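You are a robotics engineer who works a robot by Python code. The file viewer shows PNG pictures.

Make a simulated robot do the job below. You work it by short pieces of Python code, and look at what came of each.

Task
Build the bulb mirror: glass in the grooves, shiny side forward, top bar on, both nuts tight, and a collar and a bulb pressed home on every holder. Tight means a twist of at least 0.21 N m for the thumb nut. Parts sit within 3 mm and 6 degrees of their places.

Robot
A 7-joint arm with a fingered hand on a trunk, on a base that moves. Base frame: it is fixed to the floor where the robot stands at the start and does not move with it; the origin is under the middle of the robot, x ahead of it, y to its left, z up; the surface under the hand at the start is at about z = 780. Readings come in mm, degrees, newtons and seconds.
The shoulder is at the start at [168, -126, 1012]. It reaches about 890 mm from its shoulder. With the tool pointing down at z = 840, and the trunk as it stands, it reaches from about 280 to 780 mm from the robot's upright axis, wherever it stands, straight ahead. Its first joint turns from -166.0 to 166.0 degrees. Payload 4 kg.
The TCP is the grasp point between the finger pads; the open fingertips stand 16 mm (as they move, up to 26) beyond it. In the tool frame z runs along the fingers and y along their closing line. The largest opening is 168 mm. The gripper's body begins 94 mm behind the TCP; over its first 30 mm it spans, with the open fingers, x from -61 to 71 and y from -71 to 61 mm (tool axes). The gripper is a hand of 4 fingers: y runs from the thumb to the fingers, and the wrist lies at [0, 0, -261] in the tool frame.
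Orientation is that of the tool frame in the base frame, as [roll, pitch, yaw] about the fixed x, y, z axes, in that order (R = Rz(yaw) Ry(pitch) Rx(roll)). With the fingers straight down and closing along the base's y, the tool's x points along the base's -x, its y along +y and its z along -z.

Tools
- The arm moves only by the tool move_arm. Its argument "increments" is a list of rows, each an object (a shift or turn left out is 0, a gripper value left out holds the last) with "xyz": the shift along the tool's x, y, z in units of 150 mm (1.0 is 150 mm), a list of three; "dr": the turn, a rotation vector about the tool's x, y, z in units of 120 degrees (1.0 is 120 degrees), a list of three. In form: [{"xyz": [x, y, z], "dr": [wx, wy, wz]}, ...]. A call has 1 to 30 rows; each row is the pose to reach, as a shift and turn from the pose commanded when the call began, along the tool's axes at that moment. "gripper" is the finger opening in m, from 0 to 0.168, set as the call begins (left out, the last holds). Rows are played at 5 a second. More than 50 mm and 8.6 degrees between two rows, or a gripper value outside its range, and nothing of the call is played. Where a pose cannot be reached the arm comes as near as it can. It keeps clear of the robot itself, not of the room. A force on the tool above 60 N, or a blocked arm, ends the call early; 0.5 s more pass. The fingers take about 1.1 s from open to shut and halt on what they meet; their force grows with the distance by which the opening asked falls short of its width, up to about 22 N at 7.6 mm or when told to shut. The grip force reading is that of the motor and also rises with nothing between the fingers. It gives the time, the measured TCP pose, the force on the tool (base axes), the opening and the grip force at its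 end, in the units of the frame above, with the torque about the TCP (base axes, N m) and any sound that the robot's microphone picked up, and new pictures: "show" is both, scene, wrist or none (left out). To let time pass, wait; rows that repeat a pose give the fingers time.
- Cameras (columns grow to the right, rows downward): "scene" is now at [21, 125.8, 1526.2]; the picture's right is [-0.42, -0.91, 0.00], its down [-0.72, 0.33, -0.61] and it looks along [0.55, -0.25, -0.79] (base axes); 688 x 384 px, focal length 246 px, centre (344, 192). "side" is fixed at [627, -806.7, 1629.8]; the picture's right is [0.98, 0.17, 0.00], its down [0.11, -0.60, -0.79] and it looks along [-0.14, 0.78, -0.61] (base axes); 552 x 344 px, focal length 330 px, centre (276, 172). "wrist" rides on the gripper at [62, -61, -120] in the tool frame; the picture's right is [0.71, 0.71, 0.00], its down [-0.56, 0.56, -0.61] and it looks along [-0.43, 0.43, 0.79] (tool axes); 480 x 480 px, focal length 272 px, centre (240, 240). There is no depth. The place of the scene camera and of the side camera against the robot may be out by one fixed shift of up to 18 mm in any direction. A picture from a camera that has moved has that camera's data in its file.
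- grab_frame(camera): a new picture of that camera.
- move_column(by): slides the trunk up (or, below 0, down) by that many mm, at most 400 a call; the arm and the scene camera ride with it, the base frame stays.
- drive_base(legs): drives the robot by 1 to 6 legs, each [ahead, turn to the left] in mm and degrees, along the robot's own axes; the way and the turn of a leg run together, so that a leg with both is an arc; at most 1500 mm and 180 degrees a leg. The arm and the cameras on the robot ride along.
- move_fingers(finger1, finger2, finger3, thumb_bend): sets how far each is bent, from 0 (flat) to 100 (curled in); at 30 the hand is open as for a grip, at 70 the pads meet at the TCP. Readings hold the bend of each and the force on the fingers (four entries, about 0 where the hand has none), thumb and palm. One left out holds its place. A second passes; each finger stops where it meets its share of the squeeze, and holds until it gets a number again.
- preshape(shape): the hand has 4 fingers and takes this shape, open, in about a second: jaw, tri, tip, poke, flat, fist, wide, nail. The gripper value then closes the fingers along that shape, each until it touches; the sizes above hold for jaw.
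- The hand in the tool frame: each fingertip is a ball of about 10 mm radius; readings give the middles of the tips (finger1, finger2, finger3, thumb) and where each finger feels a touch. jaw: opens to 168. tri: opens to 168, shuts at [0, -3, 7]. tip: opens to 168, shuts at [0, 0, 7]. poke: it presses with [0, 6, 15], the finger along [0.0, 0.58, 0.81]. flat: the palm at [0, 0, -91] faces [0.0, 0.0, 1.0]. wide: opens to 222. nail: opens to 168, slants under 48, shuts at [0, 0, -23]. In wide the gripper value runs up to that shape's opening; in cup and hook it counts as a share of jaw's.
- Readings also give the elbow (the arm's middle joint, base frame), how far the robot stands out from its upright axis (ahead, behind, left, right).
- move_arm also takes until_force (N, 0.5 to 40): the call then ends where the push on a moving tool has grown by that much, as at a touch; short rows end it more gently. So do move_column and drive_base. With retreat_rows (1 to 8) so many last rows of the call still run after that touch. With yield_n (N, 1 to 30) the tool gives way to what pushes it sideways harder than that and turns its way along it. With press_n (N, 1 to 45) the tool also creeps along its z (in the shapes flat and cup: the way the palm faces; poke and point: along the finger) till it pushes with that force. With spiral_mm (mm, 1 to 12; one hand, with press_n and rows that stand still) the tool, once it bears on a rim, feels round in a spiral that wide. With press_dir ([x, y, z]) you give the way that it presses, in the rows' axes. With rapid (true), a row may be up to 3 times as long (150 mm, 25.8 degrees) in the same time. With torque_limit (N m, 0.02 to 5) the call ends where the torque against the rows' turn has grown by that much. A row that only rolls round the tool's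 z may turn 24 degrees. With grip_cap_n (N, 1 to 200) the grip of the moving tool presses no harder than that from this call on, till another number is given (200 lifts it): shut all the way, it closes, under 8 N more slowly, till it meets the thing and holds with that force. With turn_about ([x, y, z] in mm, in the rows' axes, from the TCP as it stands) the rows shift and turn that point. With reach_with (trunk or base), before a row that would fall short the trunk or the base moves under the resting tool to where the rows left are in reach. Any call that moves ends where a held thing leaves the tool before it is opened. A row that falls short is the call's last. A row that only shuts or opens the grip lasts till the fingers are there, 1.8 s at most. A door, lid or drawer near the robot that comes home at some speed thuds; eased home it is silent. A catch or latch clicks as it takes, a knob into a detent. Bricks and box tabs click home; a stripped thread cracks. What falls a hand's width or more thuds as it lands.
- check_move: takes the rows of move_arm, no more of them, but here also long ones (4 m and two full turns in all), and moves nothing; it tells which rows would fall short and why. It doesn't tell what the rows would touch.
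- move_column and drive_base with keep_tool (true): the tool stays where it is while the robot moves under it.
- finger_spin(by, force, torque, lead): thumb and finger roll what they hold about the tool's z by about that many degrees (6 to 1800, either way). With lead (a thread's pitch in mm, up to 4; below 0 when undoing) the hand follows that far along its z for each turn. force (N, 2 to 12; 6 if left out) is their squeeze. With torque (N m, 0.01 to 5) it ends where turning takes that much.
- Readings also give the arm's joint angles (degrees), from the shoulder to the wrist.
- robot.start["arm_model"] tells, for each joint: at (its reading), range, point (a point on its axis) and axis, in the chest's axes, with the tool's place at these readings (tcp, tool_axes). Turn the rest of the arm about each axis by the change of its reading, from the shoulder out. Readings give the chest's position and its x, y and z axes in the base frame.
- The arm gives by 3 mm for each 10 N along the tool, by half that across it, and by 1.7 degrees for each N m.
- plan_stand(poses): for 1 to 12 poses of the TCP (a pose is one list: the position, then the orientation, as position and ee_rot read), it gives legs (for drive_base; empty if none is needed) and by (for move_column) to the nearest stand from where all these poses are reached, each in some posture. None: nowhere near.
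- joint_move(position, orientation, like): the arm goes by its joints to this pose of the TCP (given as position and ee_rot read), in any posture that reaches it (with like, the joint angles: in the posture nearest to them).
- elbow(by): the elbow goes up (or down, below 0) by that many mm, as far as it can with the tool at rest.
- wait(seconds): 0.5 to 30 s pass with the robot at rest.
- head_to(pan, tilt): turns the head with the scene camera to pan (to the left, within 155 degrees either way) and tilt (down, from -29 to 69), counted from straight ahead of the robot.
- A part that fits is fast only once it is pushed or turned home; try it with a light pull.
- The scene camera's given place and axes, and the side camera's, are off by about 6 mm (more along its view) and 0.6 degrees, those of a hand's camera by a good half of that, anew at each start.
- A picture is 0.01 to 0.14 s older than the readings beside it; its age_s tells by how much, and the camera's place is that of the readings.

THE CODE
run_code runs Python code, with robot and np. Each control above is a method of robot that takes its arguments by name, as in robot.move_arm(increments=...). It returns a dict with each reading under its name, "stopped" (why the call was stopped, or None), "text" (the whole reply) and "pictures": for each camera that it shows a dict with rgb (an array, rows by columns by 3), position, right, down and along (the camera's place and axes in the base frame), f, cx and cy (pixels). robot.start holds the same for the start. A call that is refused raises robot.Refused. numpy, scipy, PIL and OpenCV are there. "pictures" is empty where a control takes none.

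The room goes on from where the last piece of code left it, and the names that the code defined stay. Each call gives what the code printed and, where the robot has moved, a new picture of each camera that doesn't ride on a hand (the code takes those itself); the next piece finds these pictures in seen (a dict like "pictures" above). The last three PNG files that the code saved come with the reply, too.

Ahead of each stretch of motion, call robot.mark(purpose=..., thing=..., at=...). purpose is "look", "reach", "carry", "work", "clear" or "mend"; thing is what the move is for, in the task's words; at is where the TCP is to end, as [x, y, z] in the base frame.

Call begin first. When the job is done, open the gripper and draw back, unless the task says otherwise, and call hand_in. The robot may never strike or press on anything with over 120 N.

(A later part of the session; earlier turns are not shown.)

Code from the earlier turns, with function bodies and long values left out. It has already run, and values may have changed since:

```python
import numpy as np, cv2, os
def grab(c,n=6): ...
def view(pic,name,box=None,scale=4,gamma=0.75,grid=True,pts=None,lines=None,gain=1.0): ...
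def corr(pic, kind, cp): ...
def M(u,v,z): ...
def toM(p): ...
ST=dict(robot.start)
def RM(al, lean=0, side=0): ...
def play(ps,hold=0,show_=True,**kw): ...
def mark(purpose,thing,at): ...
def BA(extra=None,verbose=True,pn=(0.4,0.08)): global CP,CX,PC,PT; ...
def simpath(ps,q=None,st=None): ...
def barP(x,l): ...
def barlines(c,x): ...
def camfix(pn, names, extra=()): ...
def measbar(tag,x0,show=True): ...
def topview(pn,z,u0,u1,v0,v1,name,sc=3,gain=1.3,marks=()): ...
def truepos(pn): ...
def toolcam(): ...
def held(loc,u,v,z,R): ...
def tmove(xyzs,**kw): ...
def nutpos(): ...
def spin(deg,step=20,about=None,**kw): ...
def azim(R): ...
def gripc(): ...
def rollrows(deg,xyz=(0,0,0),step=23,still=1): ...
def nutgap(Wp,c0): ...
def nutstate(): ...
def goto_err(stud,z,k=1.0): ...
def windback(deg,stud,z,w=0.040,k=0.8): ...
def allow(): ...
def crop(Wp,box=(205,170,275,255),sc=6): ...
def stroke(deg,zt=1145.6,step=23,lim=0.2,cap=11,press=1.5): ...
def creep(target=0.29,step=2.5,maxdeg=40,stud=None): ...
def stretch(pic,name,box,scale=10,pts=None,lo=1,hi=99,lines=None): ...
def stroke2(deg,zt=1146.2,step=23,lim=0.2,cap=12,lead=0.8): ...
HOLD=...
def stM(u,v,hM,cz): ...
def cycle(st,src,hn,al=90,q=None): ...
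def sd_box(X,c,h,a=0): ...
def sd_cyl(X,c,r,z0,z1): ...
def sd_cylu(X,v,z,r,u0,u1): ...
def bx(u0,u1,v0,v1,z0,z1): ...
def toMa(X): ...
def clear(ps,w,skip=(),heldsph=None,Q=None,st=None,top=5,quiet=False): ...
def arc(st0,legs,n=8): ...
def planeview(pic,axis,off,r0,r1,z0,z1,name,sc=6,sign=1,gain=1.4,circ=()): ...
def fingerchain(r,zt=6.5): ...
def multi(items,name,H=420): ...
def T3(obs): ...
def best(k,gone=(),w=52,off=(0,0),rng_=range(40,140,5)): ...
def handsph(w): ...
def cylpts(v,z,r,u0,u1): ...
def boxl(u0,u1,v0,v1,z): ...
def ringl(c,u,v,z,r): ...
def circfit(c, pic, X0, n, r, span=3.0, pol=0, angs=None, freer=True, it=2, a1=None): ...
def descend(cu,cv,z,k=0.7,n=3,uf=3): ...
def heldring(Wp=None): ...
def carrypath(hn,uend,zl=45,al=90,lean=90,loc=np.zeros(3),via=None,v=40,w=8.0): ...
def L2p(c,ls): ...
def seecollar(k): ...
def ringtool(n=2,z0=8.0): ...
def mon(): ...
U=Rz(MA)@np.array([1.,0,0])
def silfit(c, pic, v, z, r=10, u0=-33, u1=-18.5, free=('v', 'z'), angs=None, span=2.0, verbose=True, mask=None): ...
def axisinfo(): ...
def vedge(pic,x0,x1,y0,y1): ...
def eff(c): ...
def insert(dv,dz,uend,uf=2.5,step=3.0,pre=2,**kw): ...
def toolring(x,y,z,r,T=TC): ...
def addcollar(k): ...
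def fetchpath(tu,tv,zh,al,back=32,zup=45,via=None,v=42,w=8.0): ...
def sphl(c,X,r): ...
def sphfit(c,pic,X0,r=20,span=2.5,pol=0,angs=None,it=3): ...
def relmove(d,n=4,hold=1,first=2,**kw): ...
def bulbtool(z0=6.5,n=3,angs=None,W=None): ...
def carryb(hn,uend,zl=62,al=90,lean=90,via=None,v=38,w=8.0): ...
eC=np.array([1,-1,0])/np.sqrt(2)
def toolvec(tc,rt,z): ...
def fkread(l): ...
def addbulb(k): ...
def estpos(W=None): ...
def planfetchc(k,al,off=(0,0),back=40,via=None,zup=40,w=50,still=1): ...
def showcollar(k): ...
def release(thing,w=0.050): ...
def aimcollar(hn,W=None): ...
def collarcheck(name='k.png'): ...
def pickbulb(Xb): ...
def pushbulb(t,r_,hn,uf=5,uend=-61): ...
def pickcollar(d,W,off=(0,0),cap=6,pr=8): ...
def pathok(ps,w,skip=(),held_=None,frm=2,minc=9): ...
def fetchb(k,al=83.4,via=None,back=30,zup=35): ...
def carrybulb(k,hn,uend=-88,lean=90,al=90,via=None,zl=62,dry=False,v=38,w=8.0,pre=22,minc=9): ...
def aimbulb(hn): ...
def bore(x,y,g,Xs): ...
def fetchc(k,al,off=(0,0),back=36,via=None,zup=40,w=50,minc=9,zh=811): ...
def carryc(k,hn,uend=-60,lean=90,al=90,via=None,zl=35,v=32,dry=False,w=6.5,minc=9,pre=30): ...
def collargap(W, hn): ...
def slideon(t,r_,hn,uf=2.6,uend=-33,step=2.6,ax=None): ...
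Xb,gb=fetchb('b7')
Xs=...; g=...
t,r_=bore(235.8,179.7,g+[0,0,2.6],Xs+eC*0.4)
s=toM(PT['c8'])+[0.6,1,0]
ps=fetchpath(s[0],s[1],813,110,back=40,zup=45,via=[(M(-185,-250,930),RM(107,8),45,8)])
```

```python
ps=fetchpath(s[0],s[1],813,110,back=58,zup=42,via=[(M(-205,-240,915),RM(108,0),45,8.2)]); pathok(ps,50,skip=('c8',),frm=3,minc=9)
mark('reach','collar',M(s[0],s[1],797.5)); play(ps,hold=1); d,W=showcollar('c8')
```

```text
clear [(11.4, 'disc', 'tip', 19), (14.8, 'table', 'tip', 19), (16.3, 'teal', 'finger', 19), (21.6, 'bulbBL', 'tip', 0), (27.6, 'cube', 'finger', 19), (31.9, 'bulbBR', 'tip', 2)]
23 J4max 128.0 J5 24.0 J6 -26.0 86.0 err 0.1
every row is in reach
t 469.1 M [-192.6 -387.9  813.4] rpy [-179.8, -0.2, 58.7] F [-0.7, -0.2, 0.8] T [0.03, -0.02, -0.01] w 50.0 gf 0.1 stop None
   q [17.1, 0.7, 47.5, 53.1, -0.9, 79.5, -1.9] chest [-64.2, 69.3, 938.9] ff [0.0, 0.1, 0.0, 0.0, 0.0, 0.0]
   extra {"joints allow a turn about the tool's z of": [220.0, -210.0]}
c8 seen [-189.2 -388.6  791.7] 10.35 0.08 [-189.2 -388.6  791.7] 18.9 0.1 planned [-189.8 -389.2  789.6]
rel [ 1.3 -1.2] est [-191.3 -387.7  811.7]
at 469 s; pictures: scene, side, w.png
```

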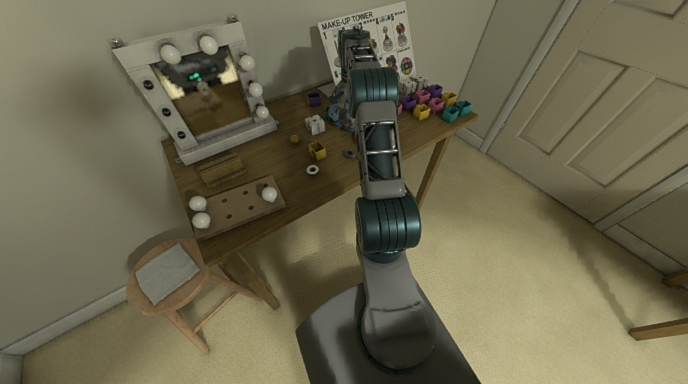

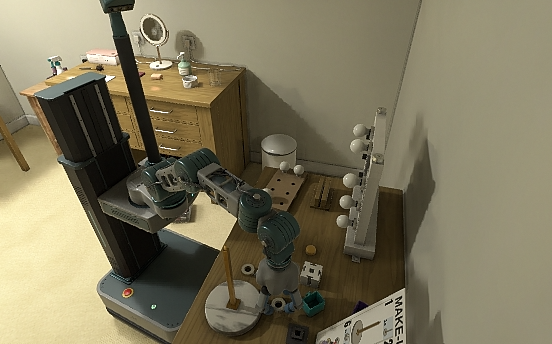

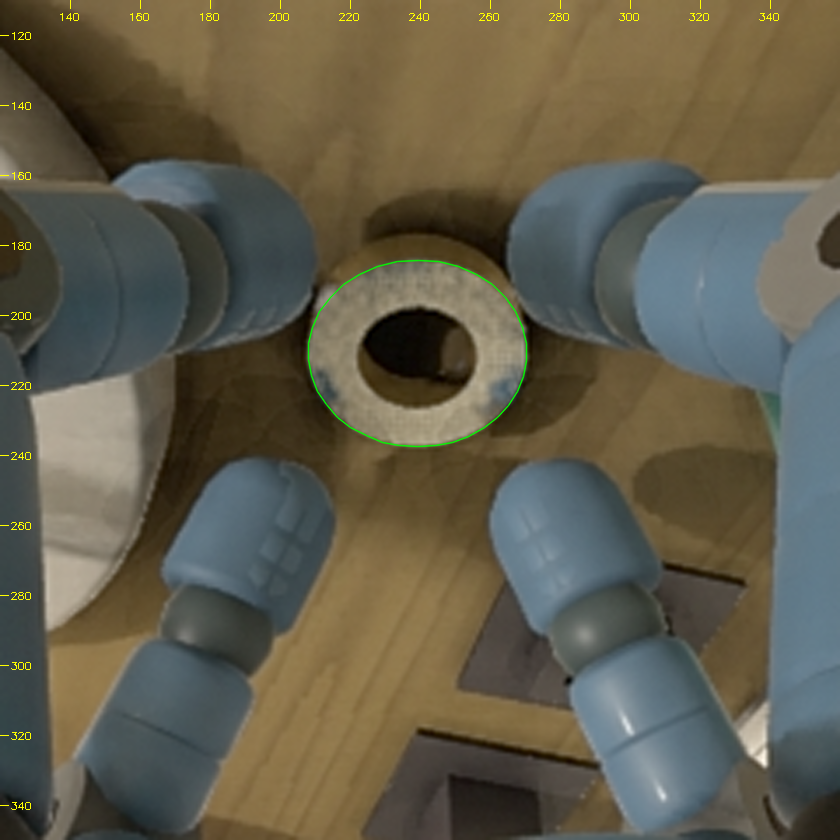

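```python
for al in (70,90,110,120): print(al,end=' '); clear([(M(u,*HOLD['L1']),RM(al,90)) for u in (-38,-68)],54,skip=('hL1','postL','bar'),top=3)
pickcollar(d,W)
t=ST.get('touch')
if t and all(t) and min(ST['finger forces'][i] for i in (0,1,2,4))>2.5:
    ps=carryc('c8','L1',al=110,v=38,zl=45,uend=-59,minc=8,via=[(M(-205,-270,880),RM(110,0),36,6.5)])
    if not ST['stopped']: mv=aimcollar('L1')
```

```text
70 clear [(13.7, 'bulbBL', 'finger', 0), (16.5, 'glass', 'tip', 0), (25.6, 'hL2', 'finger', 0)]
90 clear [(10.9, 'bulbBL', 'finger', 0), (16.5, 'glass', 'tip', 0), (30.7, 'colBL', 'finger', 0)]
110 clear [(16.5, 'glass', 'tip', 0), (24.4, 'bulbBL', 'finger', 0), (25.6, 'hL2', 'finger', 0)]
120 clear [(16.5, 'glass', 'tip', 0), (20.7, 'hL2', 'finger', 0), (34.3, 'bulbBL', 'finger', 0)]
t 470.4 M [-188.7 -389.   798.3] rpy [179.9, -0.3, 58.7] F [-0.4, 0.7, 4.5] T [0.05, 0.09, 0.0] w 49.6 gf 0.1 stop None
   q [17.0, 0.7, 48.5, 54.4, -0.8, 77.0, -1.9] chest [-64.5, 69.6, 939.0] ff [0.2, 0.4, 1.2, 0.0, 3.1, 0.1]
   extra {'touch': [None, [-2.5, 35.1, 16.3], [-35.4, -1.2, 17.7], [-1.3, -34.9, 16.7]], "joints allow a turn about the tool's z of": [180.0, -220.0]}
t 471.7 M [-188.6 -389.4  798.7] rpy [179.9, 0.0, 58.7] F [-0.6, -1.9, 6.2] T [-0.14, 0.01, 0.03] w 32.9 gf 5.8 stop None
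   q [17.0, 0.6, 48.5, 54.3, -0.2, 77.0, -2.3] chest [-64.7, 69.6, 938.8] ff [4.7, 7.1, 7.5, 0.0, 6.8, 0.0]
   extra {'mean force': [-1.21, 0.24, 8.23], 'touch': [[18.6, 0.2, 7.5], [0.1, 20.3, 11.5], [-20.7, 0.3, 10.6], [0.2, -20.5, 9.5]], "joints allow a turn about the tool's z of": [180.0, -220.0]}
471.7 [-0.79  1.6   8.  ] 10.62 [0.33 0.47 5.68] [0.4  0.4  5.54] [4.7, 7.1, 7.5, 0.0, 6.8, 0.0] [[18.6, 0.2, 7.5], [0.1, 20.3, 11.5], [-20.7, 0.3, 10.6], [0.2, -20.5, 9.5]] 32.9
clear [(24.0, 'postL', 'tip', 21), (25.5, 'teal', 'tip', 0), (28.5, 'disc', 'tip', 0), (28.6, 'bar', 'tip', 21), (35.0, 'cube', 'tip', 2), (35.8, 'bulbBL', 'finger', 21)]
25 J4max 125.0 J5 40.0 J6 -32.0 84.0 err 0.1
every row is in reach
t 477.1 M [ -58.   128.7 1037.3] rpy [90.1, -24.9, 83.3] F [0.2, -0.2, -0.5] T [0.0, -0.02, 0.02] w 34.4 gf 3.0 stop None
   q [-34.0, -7.6, 17.2, 111.8, 38.6, -32.2, 48.0] chest [-64.2, 69.6, 938.9] ff [2.2, 2.3, 2.2, 0.0, 2.4, 0.0]
   extra {'touch': [[18.9, -0.8, 7.0], [0.4, 18.9, 8.2], [-17.5, -0.9, 8.3], [0.0, -18.4, 7.8]], "joints allow a turn about the tool's z of": [130.0, -220.0]}
est [ -57.3  129.2 1036.6] collar t,r -0.42 0.74 0.08 holder t,r,z -3.91 2.14 23.3 0.09 by geometry -3.45 3.68 -> move -3.49 1.4 touch [[18.9, -0.8, 7.0], [0.4, 18.9, 8.2], [-17.5, -0.9, 8.3], [0.0, -18.4, 7.8]]
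at 477 s; pictures: scene, side, w.png, c.png
```

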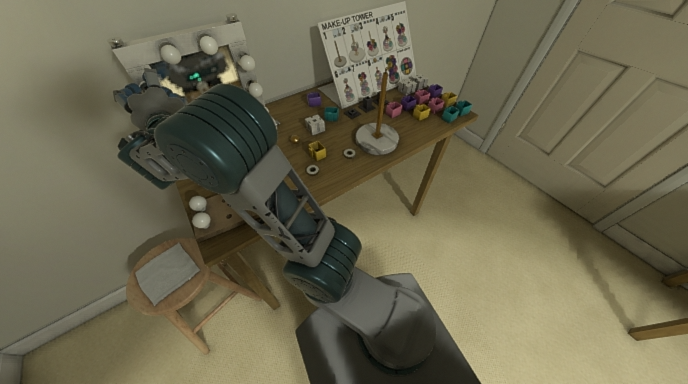

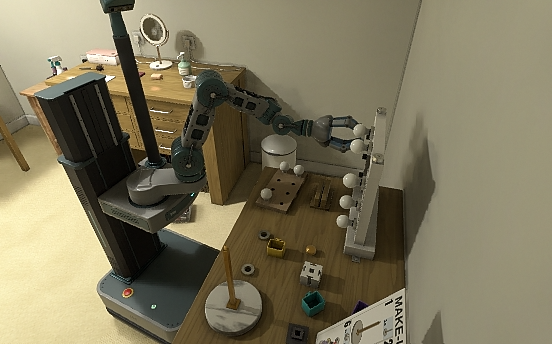

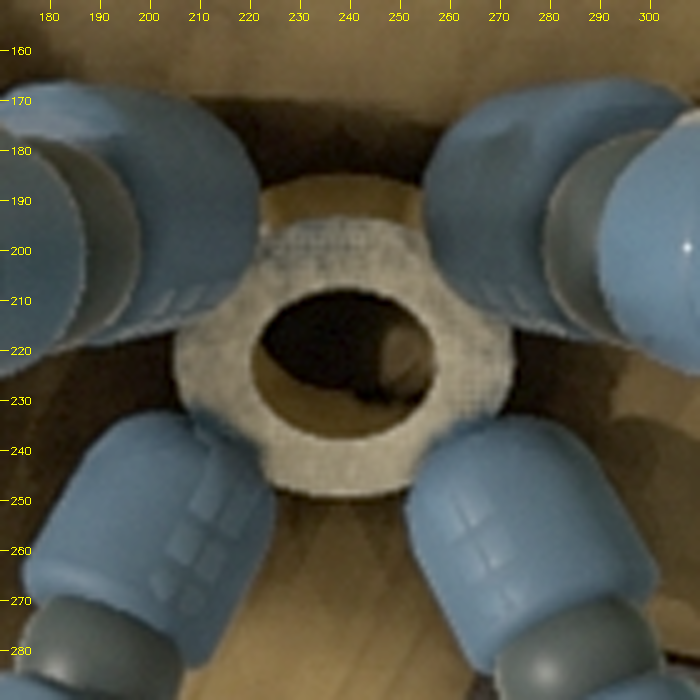

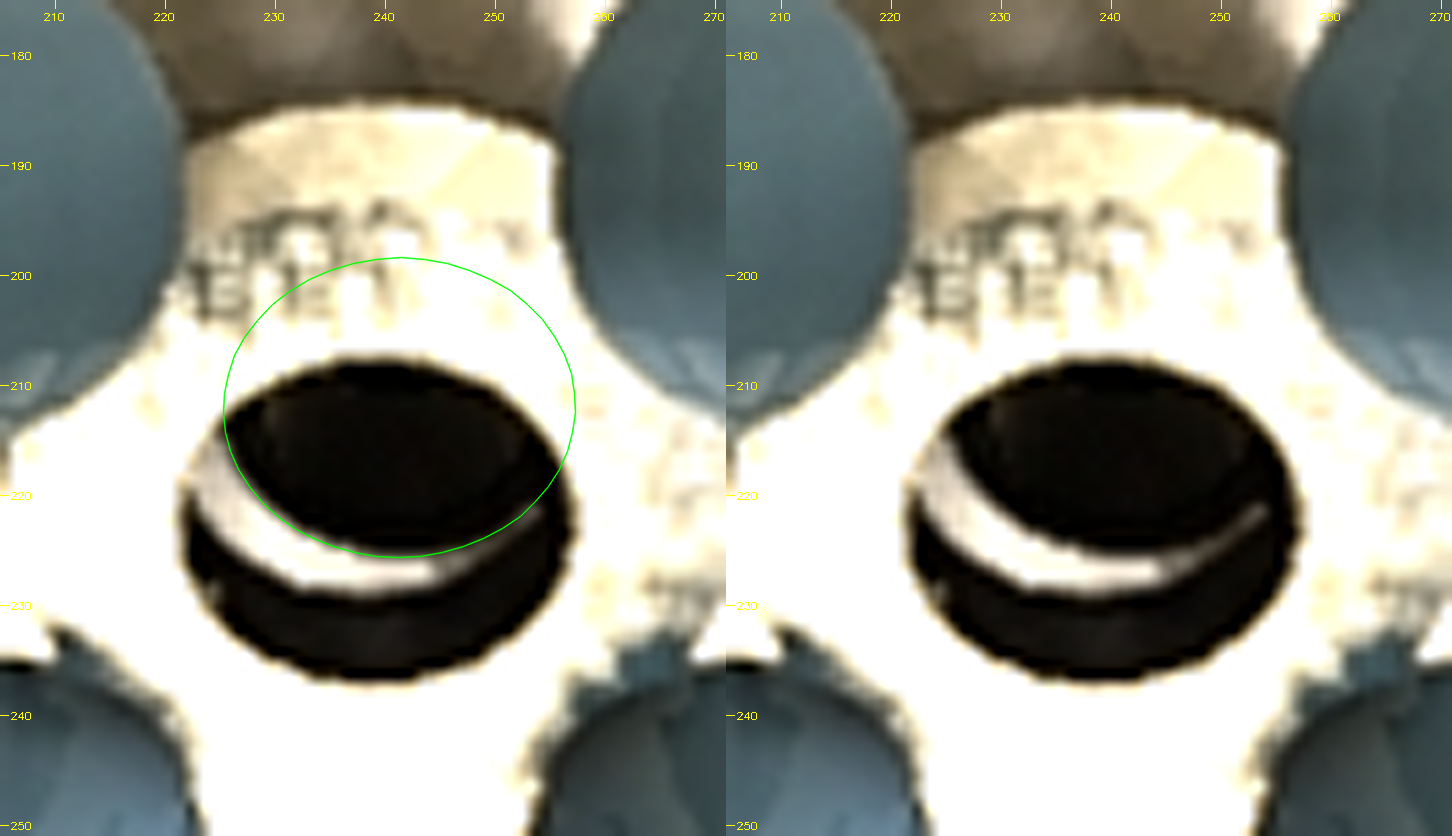

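```python
W=grab('wrist',6); c=corr(W,'wrist',CP)
view(W,'w.png',scale=2,gain=1.2,lines=sum([L2p(c,cylpts(*HOLD[k],10,-34,-20)) for k in ('L1','L2','L3')],[]))
print(toM(eff(c)[0]))
X,r_,e=circfit(c,W,M(-34,127,1041),-U,10,pol=1,span=3,angs=range(130,231,4),freer=False,it=3); print('L1 tip',toM(X),e)
X,e=sphfit(c,W,M(-58,46.5,1104),r=20.1,pol=0,span=3); print('BL bulb',toM(X),e)
```

```text
[ -57.2  129.7 1036.9]
L1 tip [ -34.   126.6 1040.2] 0.09156339214726049
BL bulb [ -49.3   32.3 1110.1] 0.4175693799608312
at 477 s; pictures: w.png
```

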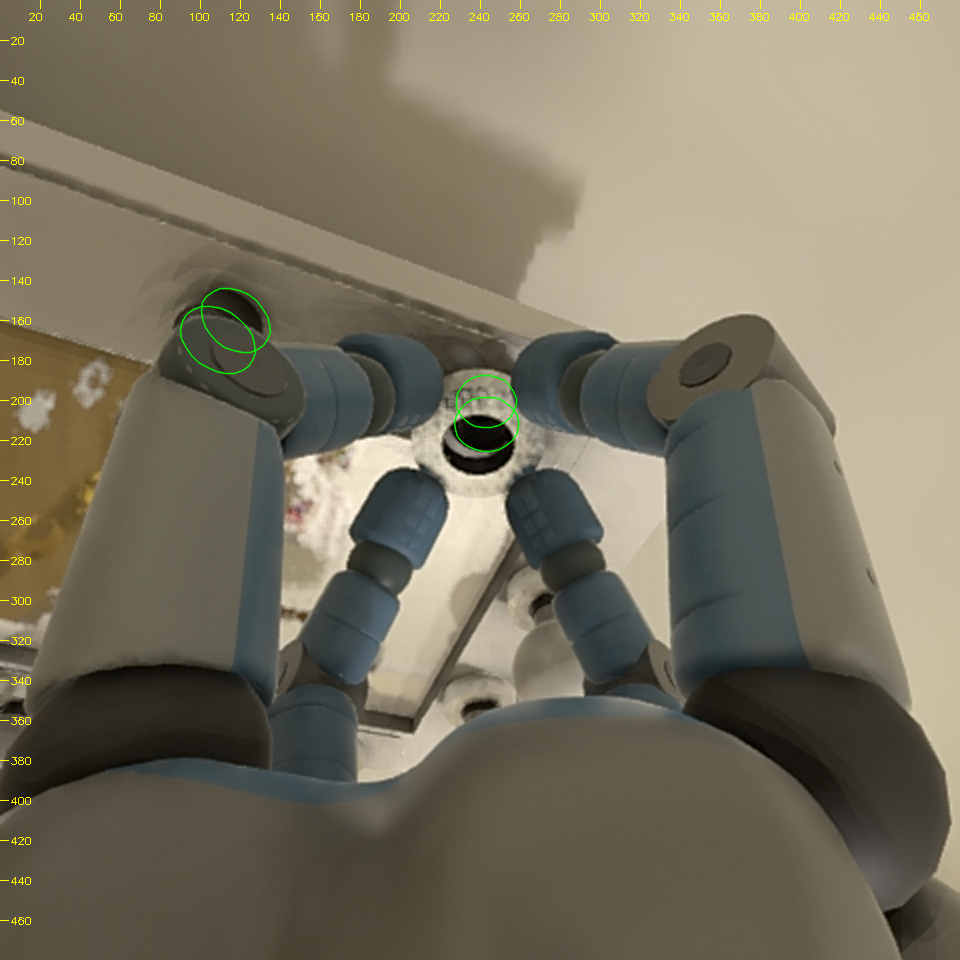

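```python
for du in (0,1.5,3):
    X1,r_,e=circfit(c,W,M(-34+du,126.6,1040.2),-U,10,pol=1,span=2,angs=range(130,231,4),freer=False,it=3)
    X2,r_,e2=circfit(c,W,M(-20+du,126.6,959),-U,10,pol=1,span=2.5,angs=range(-40,61,4),freer=False,it=3)
    print(du,toM(X1),toM(X2),toM(X1)-toM(X2),round(e2,2))
view(W,'w.png',box=(85,135,145,195),scale=12,gain=1.5,lines=L2p(c,cylpts(toM(X2)[1],toM(X2)[2],10,-31,-17)))
```

```text
0 [ -34.   126.6 1040.2] [-20.  126.2 958.9] [-14.    0.4  81.3] 0.1
1.5 [ -32.5  125.6 1040.6] [-18.5 125.5 958.5] [-14.    0.1  82.1] 0.1
3 [ -31.   124.6 1040.9] [-17.  124.8 958. ] [-14.   -0.2  82.9] 0.1
at 477 s; pictures: w.png
```

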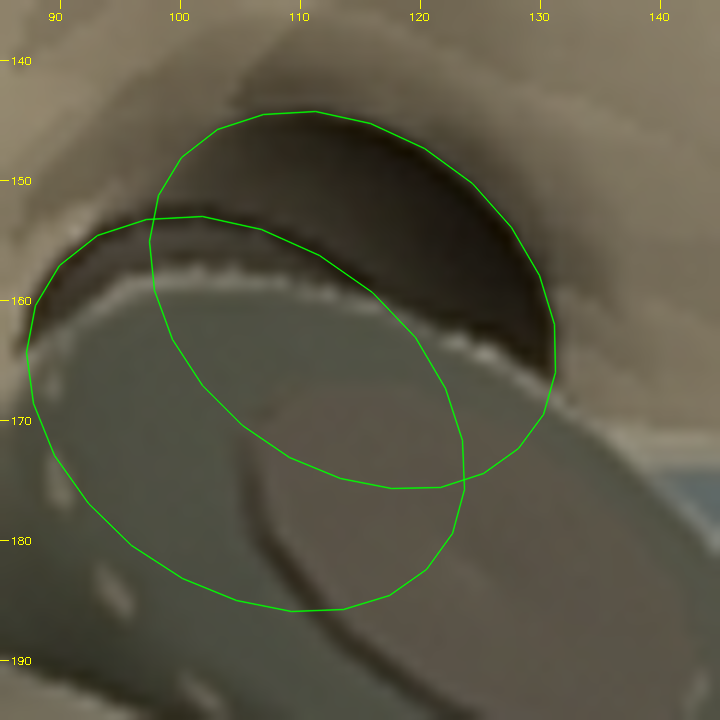

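```python
W=slideon(-3.3,1.4,'L1',uend=-33)
```

```text
t 479.9 M [ -38.1  125.9 1040. ] rpy [90.1, -24.9, 83.4] F [-1.1, 0.3, 0.3] T [0.0, 0.01, 0.0] w 35.3 gf 2.9 stop stopped in row 11: the force on the tool changed by as much as was asked; the commanded pose now lies on the row's line, as far along as the tool got
   q [-32.2, -7.6, 19.6, 107.1, 35.8, -31.1, 45.5] chest [-64.3, 69.6, 938.9] ff [3.0, 3.0, 2.1, 0.0, 2.3, 0.0]
   extra {'touch': [[18.8, -0.3, 8.0], [0.2, 18.0, 8.1], [-17.6, 0.7, 8.2], [-1.1, -17.8, 7.8]], "joints allow a turn about the tool's z of": [130.0, -220.0], 'stopped in row 11': "the force on the tool changed by as much as was asked; the commanded pose now lies on the row's line, as far along as the tool got"}
est [ -37.3  125.8 1039.8]
at 480 s; pictures: scene, side, a.png
```

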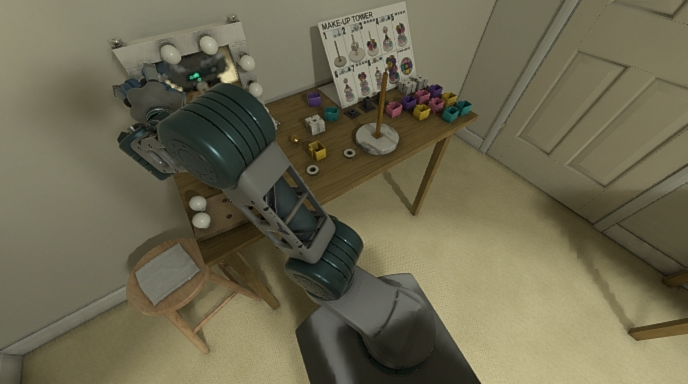

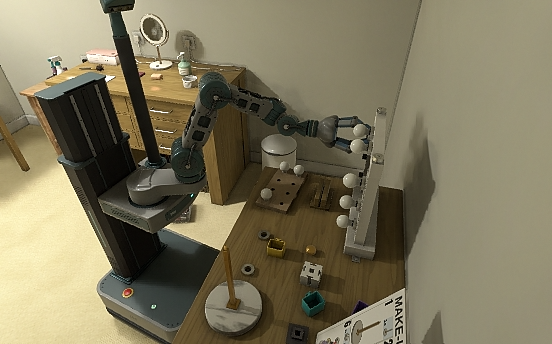

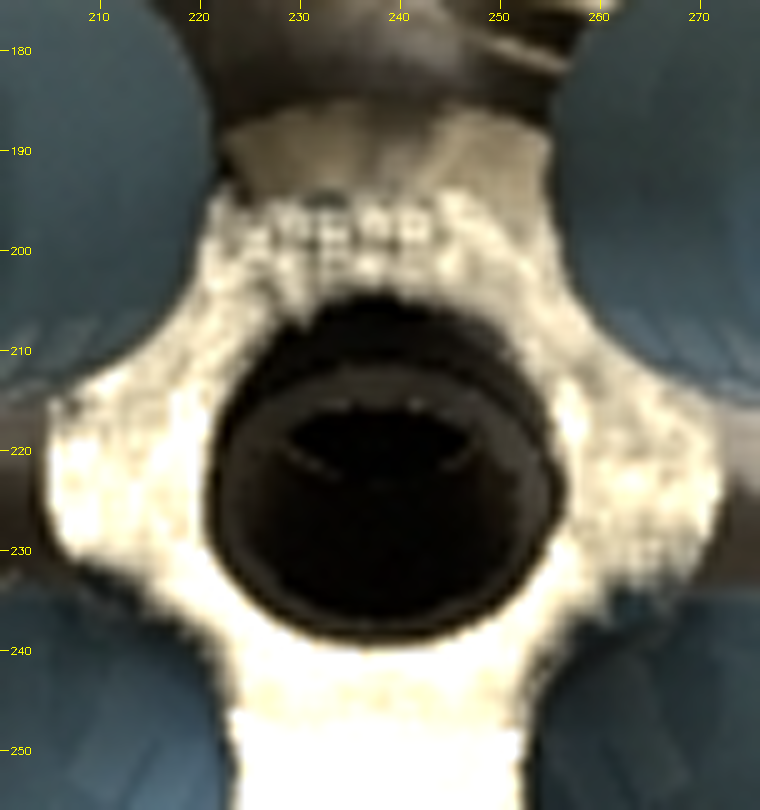

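```python
release('collar',0.054); addcollar('L1'); W=collarcheck(); collargap(W,'L1')
```

```text
released 59.0 [0.0, 0.1, 0.0, 0.0, 1.9, 0.0] None
collar r 19.22 offset t,r -0.41 0.17 => gap about 0.6 res 0.09 0.1
at 481 s; pictures: scene, side, k.png
```

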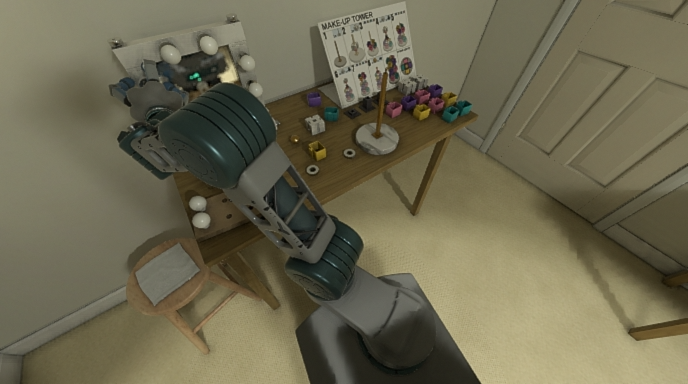

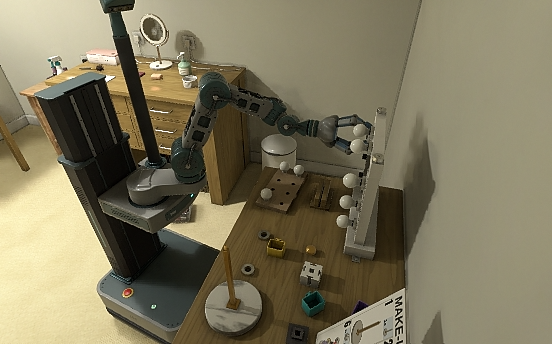

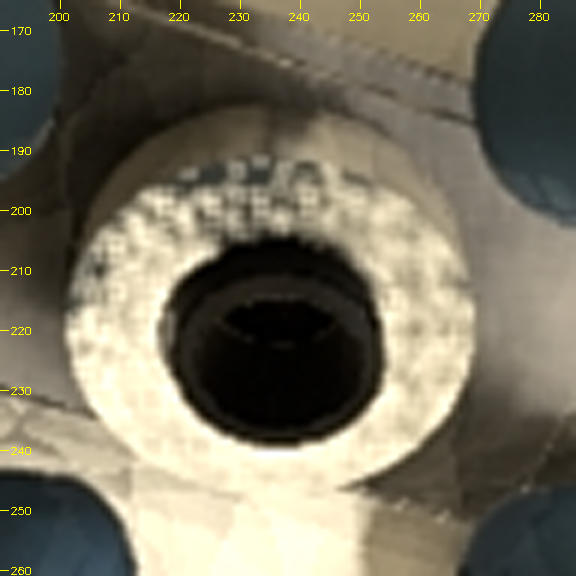

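```python
HOLD['L1']=(126.6,1040.6); HOLD['L2']=(126.6,960.2); HOLD['L3']=(126.6,880.0)
Xb,gb=fetchb('b4',back=34)
if np.linalg.norm(Xb-gb)<4:
    X0,X1=pickbulb(Xb)
    ps=carrybulb('b4','L1',al=105,uend=-88)
    if not ST['stopped']: g,Xs,W=aimbulb('L1')
```

```text
clear [(18.0, 'b4', 'tip', 15), (23.6, 'b8', 'tip', 15), (24.6, 'colL1', 'tip', 0), (26.9, 'hL1', 'tip', 0), (33.4, 'postL', 'tip', 0), (34.4, 'bulbBL', 'finger', 0)]
18 J4max 115.0 J5 39.0 J6 -32.0 78.0 err 0.1
every row is in reach
t 485.2 M [-265.   163.9  862.4] rpy [-179.8, -0.3, 31.9] F [-0.2, -0.4, 0.0] T [-0.01, 0.01, 0.01] w 53.6 gf 0.1 stop None
   q [-34.2, -0.8, 20.6, 86.2, -0.7, 73.1, 77.5] chest [-64.3, 69.6, 938.9] ff [0.1, 0.0, 0.0, 0.0, 0.0, 0.1]
   extra {"joints allow a turn about the tool's z of": [100.0, -260.0]}
bulb in tool [ 0.8  1.7 38. ] 0.05 by geometry [ 1.   1.4 37.5] est [-264.6  165.5  862.7]
t 486.4 M [-261.9  167.3  832.4] rpy [-179.8, -0.2, 31.9] F [0.4, 0.0, 0.0] T [0.03, 0.02, 0.0] w 53.6 gf 0.1 stop None
   q [-34.2, -0.9, 22.9, 89.3, -0.6, 67.7, 77.5] chest [-64.2, 69.6, 938.9] ff [0.1, 0.0, 0.0, 0.0, 0.0, 0.0]
   extra {"joints allow a turn about the tool's z of": [100.0, -260.0]}
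before [-2.5  1.6  5.9] 0.04
t 488.3 M [-261.9  167.2  832.6] rpy [-179.8, -0.3, 31.9] F [-0.8, 1.1, 0.9] T [-0.04, 0.03, 0.02] w 37.1 gf 5.7 stop None
   q [-34.2, -0.9, 22.8, 89.3, -0.5, 67.7, 77.5] chest [-64.3, 69.6, 938.9] ff [4.7, 4.3, 5.5, 0.0, 4.0, 0.0]
   extra {'mean force': [-0.26, 0.06, 0.1], 'touch': [[20.9, 0.1, 6.3], [0.3, 20.0, 6.1], [-20.1, 0.2, 7.1], [-0.4, -18.0, 4.8]], "joints allow a turn about the tool's z of": [100.0, -260.0]}
after [0.3 2.  5.3] 0.05
clear [(23.5, 'postL', 'held', 16), (27.3, 'tray', 'held', 0), (29.7, 'b8', 'tip', 0), (42.8, 'glass', 'held', 16), (43.6, 'table', 'held', 0), (45.6, 'bar', 'held', 16)]
20 J4max 124.0 J5 44.0 J6 -33.0 76.0 err 0.1
every row is in reach
t 492.7 M [ -88.2  128.7 1039.4] rpy [90.4, -30.1, 83.5] F [-0.6, -0.5, -0.1] T [-0.01, 0.02, 0.01] w 36.7 gf 5.9 stop None
   q [-35.6, -8.6, 12.0, 119.0, 42.0, -32.6, 56.1] chest [-64.2, 69.6, 938.9] ff [4.9, 4.5, 4.6, 0.0, 4.3, 0.0]
   extra {'touch': [[21.0, -0.2, 6.6], [-0.5, 22.0, 5.5], [-18.5, -0.2, 6.9], [0.8, -17.5, 6.1]], "joints allow a turn about the tool's z of": [120.0, -230.0]}
est [ -88.1  129.7 1038.7] stem t,r,z -2.62 -0.06 43.6 0.01 holder by geometry -3.52 1.35 54.1 touch [[21.0, -0.2, 6.6], [-0.5, 22.0, 5.5], [-18.5, -0.2, 6.9], [0.8, -17.5, 6.1]]
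at 493 s; pictures: scene, side, w.png, c.png
```

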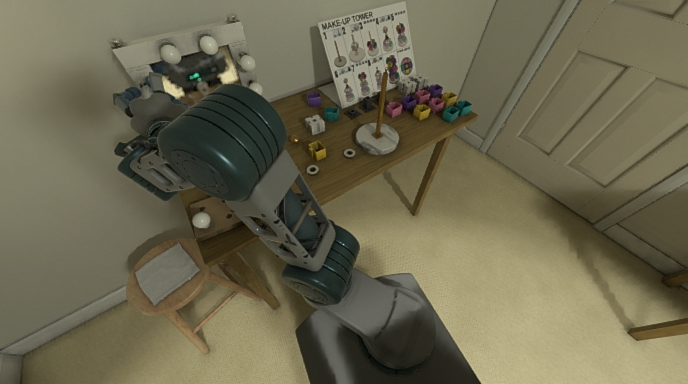

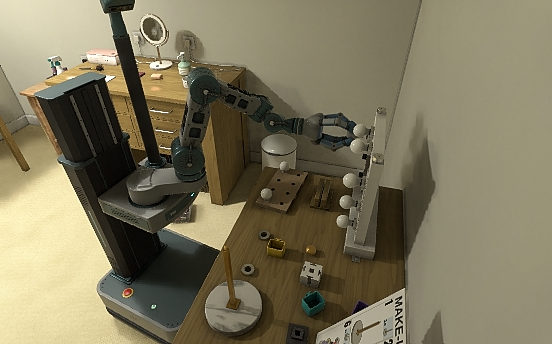

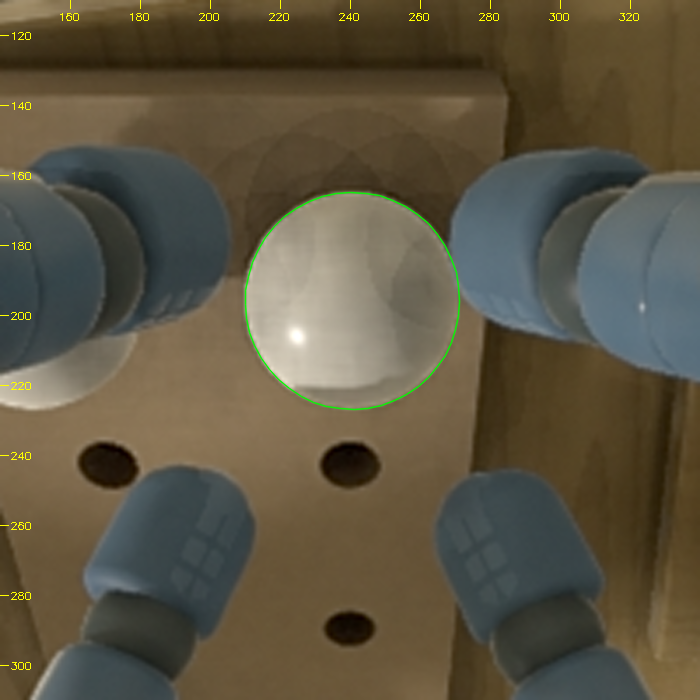

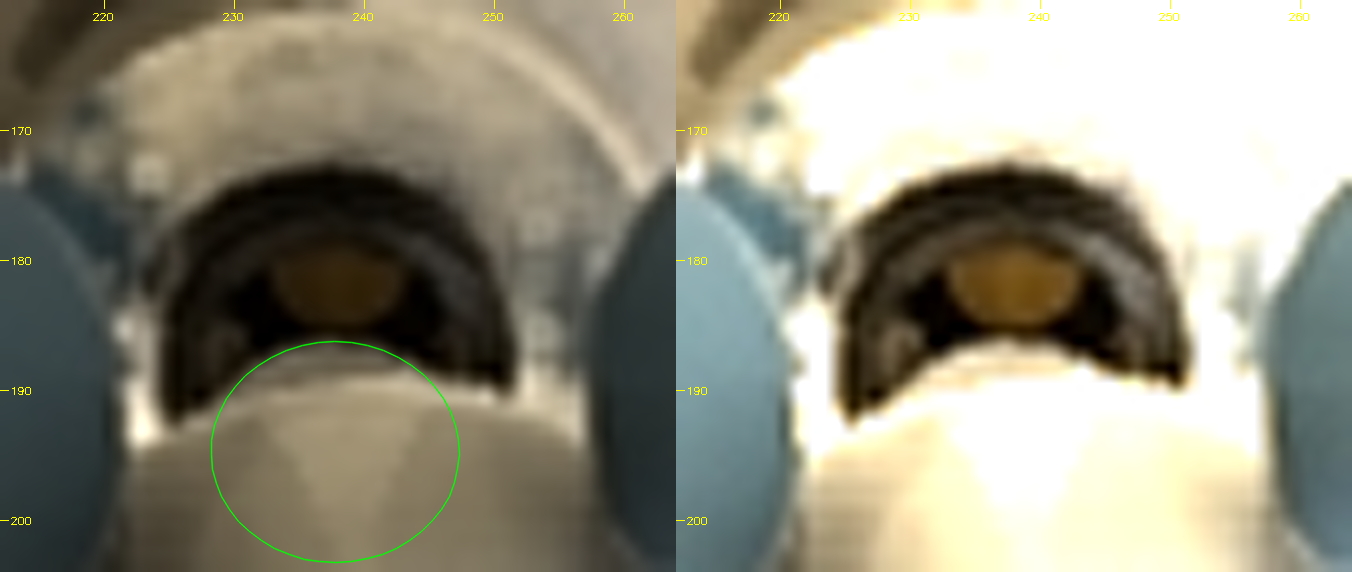

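```python
t,r_=bore(238.0,178.6,g,Xs)
W=pushbulb(t,r_,'L1',uend=-60)
```

```text
move -0.36 0.19 geometry -0.9 1.41
t 494.9 M [ -68.4  126.4 1038.1] rpy [90.2, -30.2, 83.7] F [-1.6, -0.2, -1.0] T [0.04, -0.07, 0.09] w 37.0 gf 6.7 stop stopped in row 9: the force on the tool changed by as much as was asked; the commanded pose now lies on the row's line, as far along as the tool got
   q [-33.7, -8.7, 15.2, 114.4, 39.3, -32.4, 53.9] chest [-64.3, 69.6, 938.9] ff [7.4, 5.6, 5.3, 0.1, 5.3, 0.0]
   extra {'touch': [[20.8, -0.5, 5.9], [-0.1, 22.3, 6.2], [-18.7, 0.3, 6.9], [0.0, -17.5, 5.8]], "joints allow a turn about the tool's z of": [130.0, -230.0], 'heard': 'snap', 'stopped in row 9': "the force on the tool changed by as much as was asked; the commanded pose now lies on the row's line, as far along as the tool got"}
est [ -67.4  128.1 1037.7] heard snap
at 495 s; pictures: scene, side, a.png
```

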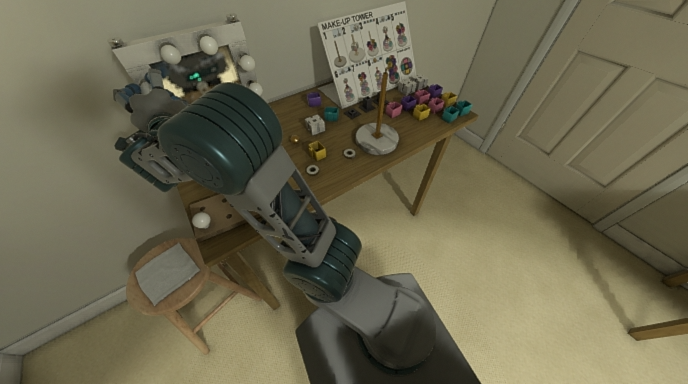

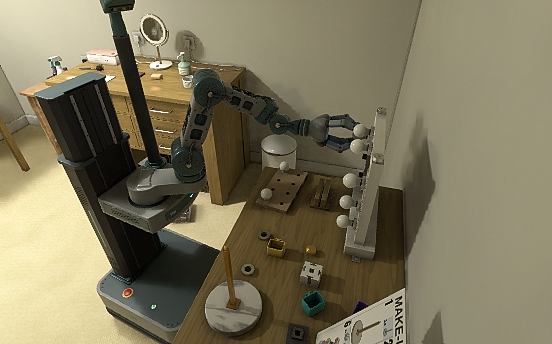

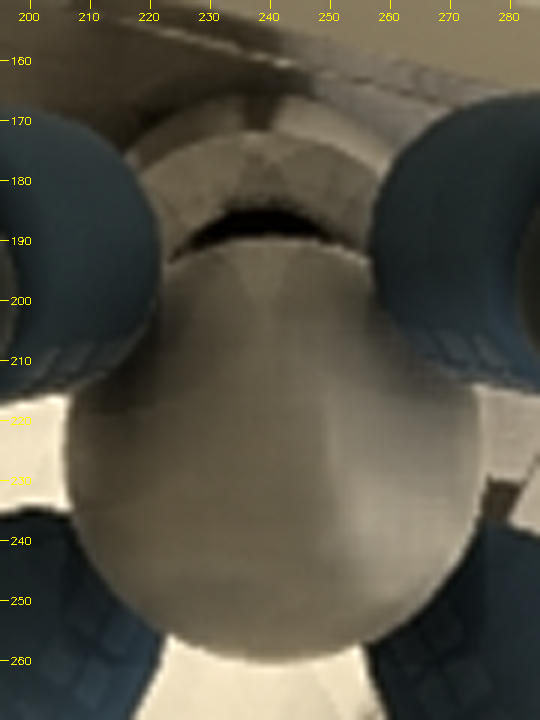

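```python
release('bulb'); addbulb('L1')
d,W=fetchc('c7',92,back=52,via=[(M(-290,-200,900),RM(94,3),45,8.2)],zup=42,zh=813)
```

```text
released 49.4 [0.1, 0.0, 0.0, 0.0, 0.1, 0.0] None
clear [(14.8, 'table', 'tip', 17), (16.0, 'disc', 'tip', 17), (24.6, 'bulbL1', 'tip', 0), (25.9, 'ycup', 'finger', 17), (51.4, 'bulbBL', 'tip', 0), (52.3, 'yhook', 'tip', 12)]
21 J4max 132.0 J5 43.0 J6 -33.0 70.0 err 0.1
every row is in reach
t 500.7 M [-304.5 -307.4  814.4] rpy [179.7, -0.1, 40.8] F [-0.2, 0.3, 0.8] T [0.02, 0.01, 0.01] w 49.4 gf 0.0 stop None
   q [15.4, -0.1, 14.2, 105.2, 0.2, 60.2, 17.4] chest [-64.2, 69.4, 938.9] ff [0.0, 0.0, 0.0, 0.1, 0.0, 0.0]
   extra {"joints allow a turn about the tool's z of": [160.0, -200.0]}
c7 seen [-307.5 -305.2  791.7] 10.41 0.01 [-307.4 -305.2  791.7] 18.88 0.11 planned [-307.4 -305.9  789.6]
rel [-2.2  1.6] est [-304.5 -307.2  814. ]
at 501 s; pictures: scene, side, w.png
```

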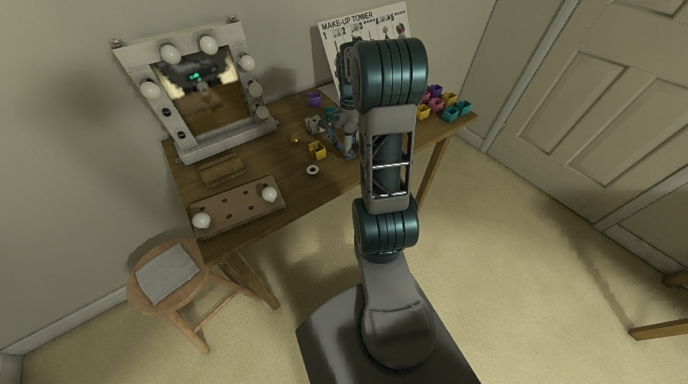

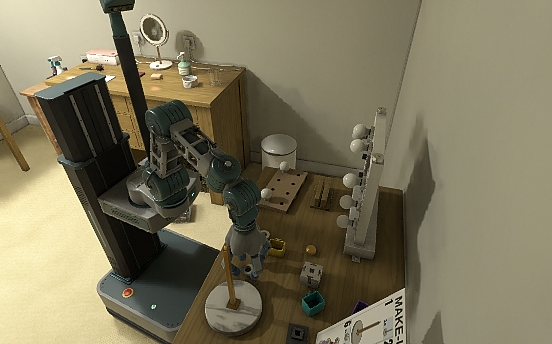

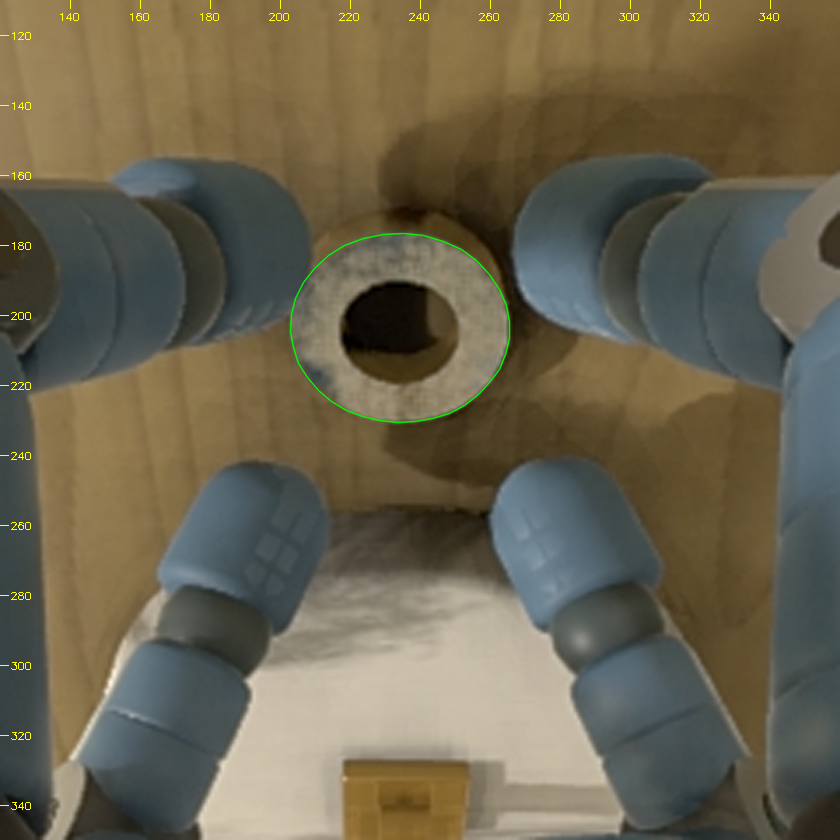

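```python
pickcollar(d,W)
t=ST.get('touch')
if t and all(t) and min(ST['finger forces'][i] for i in (0,1,2,4))>2.5:
    ps=carryc('c7','L2',al=90,v=38,zl=58,uend=-60,minc=9,via=[(M(-295,-230,880),RM(92,3),34,6.5)])
    if not ST['stopped']: mv=aimcollar('L2')
```

```text
t 502.4 M [-307.7 -304.   798.2] rpy [179.7, -0.1, 40.8] F [-0.4, 0.0, 1.7] T [0.03, -0.02, 0.02] w 49.7 gf 0.1 stop stopped in row 4: the force on the tool changed by as much as was asked; the commanded pose now lies on the row's line, as far along as the tool got
   q [15.1, -0.1, 15.0, 107.8, 0.1, 56.9, 17.8] chest [-64.3, 69.4, 938.8] ff [0.5, 0.1, 0.4, 0.0, 0.0, 0.1]
   extra {'touch': [[36.5, -5.2, 17.9], None, [-36.4, -5.7, 18.0], None], "joints allow a turn about the tool's z of": [160.0, -200.0], 'stopped in row 4': "the force on the tool changed by as much as was asked; the commanded pose now lies on the row's line, as far along as the tool got"}
t 504.3 M [-307.  -305.7  799. ] rpy [179.5, 0.0, 40.8] F [-1.6, 0.0, 10.4] T [-0.02, 0.0, 0.0] w 32.7 gf 6.0 stop None
   q [15.1, -0.1, 15.2, 107.8, 0.3, 56.6, 17.7] chest [-66.3, 69.0, 939.8] ff [5.2, 10.4, 6.6, 0.1, 10.8, 0.0]
   extra {'mean force': [-0.34, -0.58, 6.72], 'touch': [[17.3, 1.4, 8.1], [-0.9, 21.8, 11.7], [-20.0, -1.1, 8.6], [-0.6, -21.7, 12.2]], "joints allow a turn about the tool's z of": [160.0, -200.0]}
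504.3 [-2.44  1.56  8.  ] 10.64 [-1.19  0.34  5.5 ] [-0.41 -0.42  3.93] [5.2, 10.4, 6.6, 0.1, 10.8, 0.0] [[17.3, 1.4, 8.1], [-0.9, 21.8, 11.7], [-20.0, -1.1, 8.6], [-0.6, -21.7, 12.2]] 32.7
clear [(25.0, 'postL', 'tip', 20), (29.7, 'bulbL1', 'finger', 20), (33.4, 'disc', 'tip', 0), (38.1, 'ycup', 'tip', 2), (38.7, 'glass', 'tip', 20), (40.0, 'colL1', 'tip', 20)]
24 J4max 136.0 J5 45.0 J6 -46.0 68.0 err 0.1
every row is in reach
t 509.5 M [-60.8 130.3 953.9] rpy [90.2, -44.9, 83.6] F [0.7, -0.5, 0.0] T [0.0, 0.02, 0.02] w 32.7 gf 2.9 stop None
   q [-42.6, 4.1, 29.1, 115.4, 42.9, -45.5, 78.6] chest [-65.7, 70.0, 940.0] ff [1.8, 3.6, 2.7, 0.0, 3.8, 0.1]
   extra {'touch': [[18.9, 0.5, 9.0], [-1.5, 19.2, 8.0], [-19.0, -1.4, 9.2], [0.4, -18.0, 8.1]], "joints allow a turn about the tool's z of": [110.0, -260.0]}
est [-61.1 130.7 954.2] collar t,r -1.25 -0.18 0.1 holder t,r,z -4.68 4.93 27.0 0.1 by geometry -4.18 6.01 -> move -3.43 5.11 touch [[18.9, 0.5, 9.0], [-1.5, 19.2, 8.0], [-19.0, -1.4, 9.2], [0.4, -18.0, 8.1]]
at 509 s; pictures: scene, side, w.png, c.png
```

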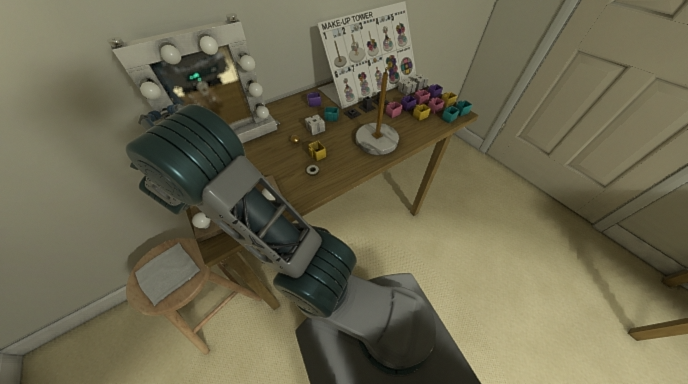

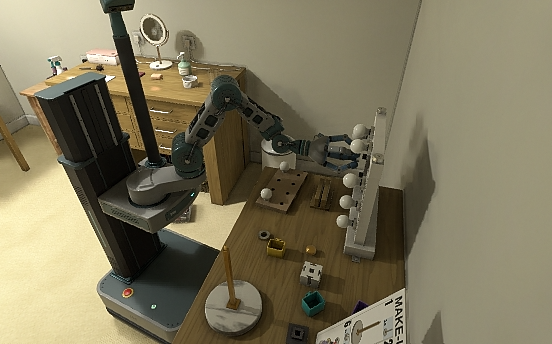

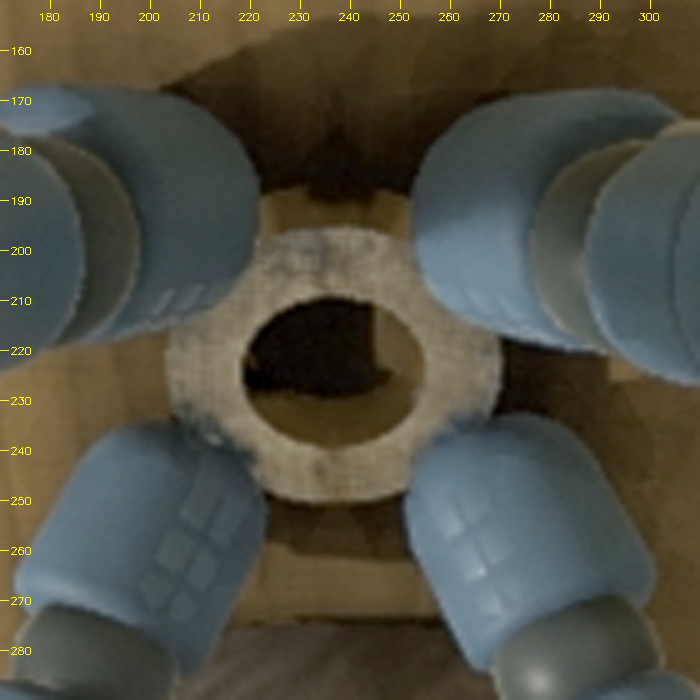

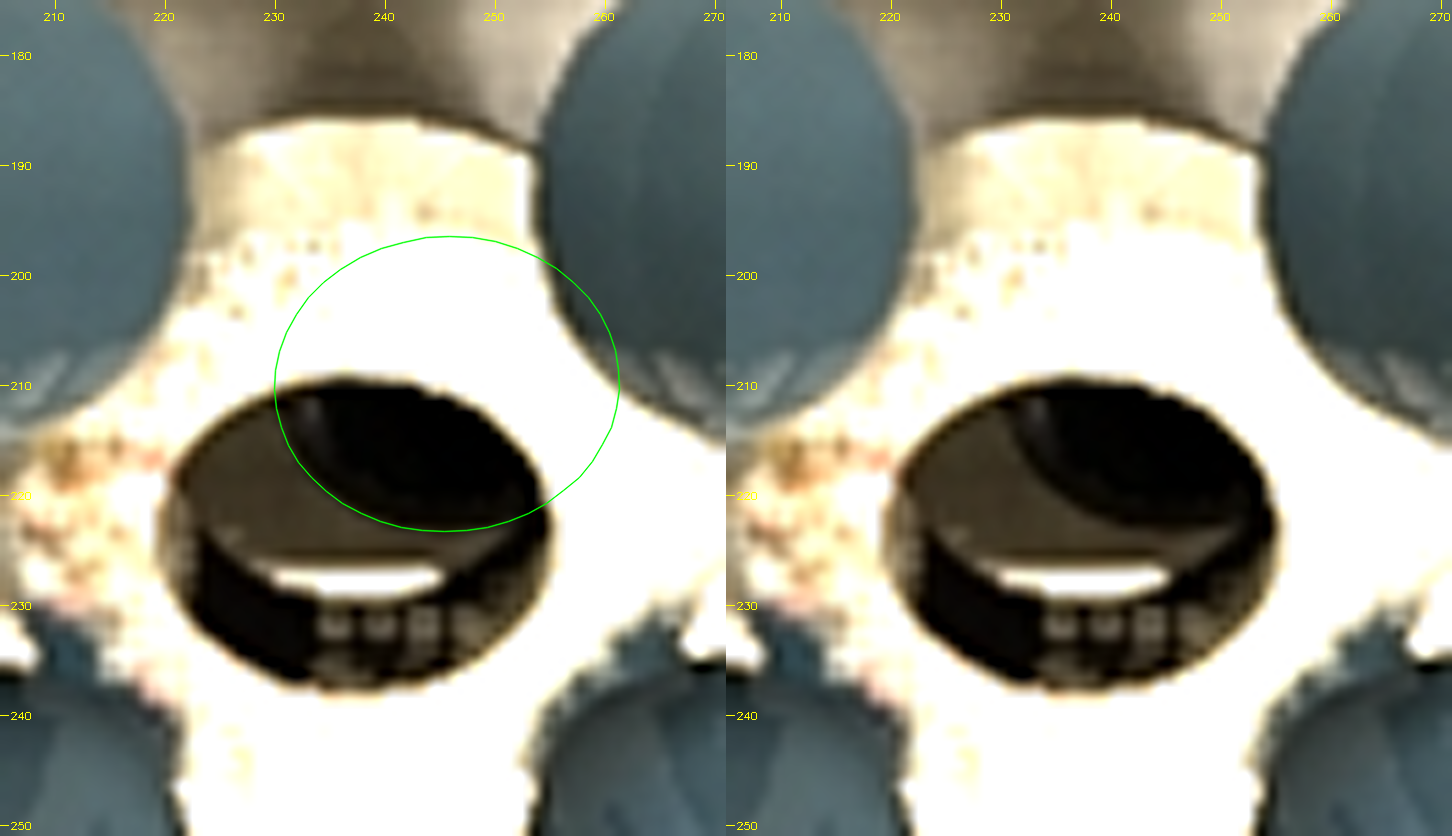

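```python
W=slideon(-3.05,5.0,'L2',uend=-33)
```

```text
t 511.2 M [-51.7 125.4 960.5] rpy [90.3, -45.0, 83.6] F [-0.2, -0.1, 0.2] T [0.0, 0.03, 0.01] w 32.8 gf 2.5 stop stopped in row 6: the force on the tool changed by as much as was asked; the commanded pose now lies on the row's line, as far along as the tool got
   q [-40.7, 3.1, 28.6, 113.8, 40.5, -44.4, 75.9] chest [-65.7, 70.0, 940.0] ff [1.9, 3.3, 2.6, 0.1, 4.0, 0.0]
   extra {'touch': [[18.1, 1.2, 8.1], [-0.3, 19.4, 8.6], [-18.9, -1.3, 10.0], [0.9, -17.5, 8.2]], "joints allow a turn about the tool's z of": [110.0, -250.0], 'stopped in row 6': "the force on the tool changed by as much as was asked; the commanded pose now lies on the row's line, as far along as the tool got"}
est [-51.7 126.3 961. ]
at 511 s; pictures: scene, side, a.png
```

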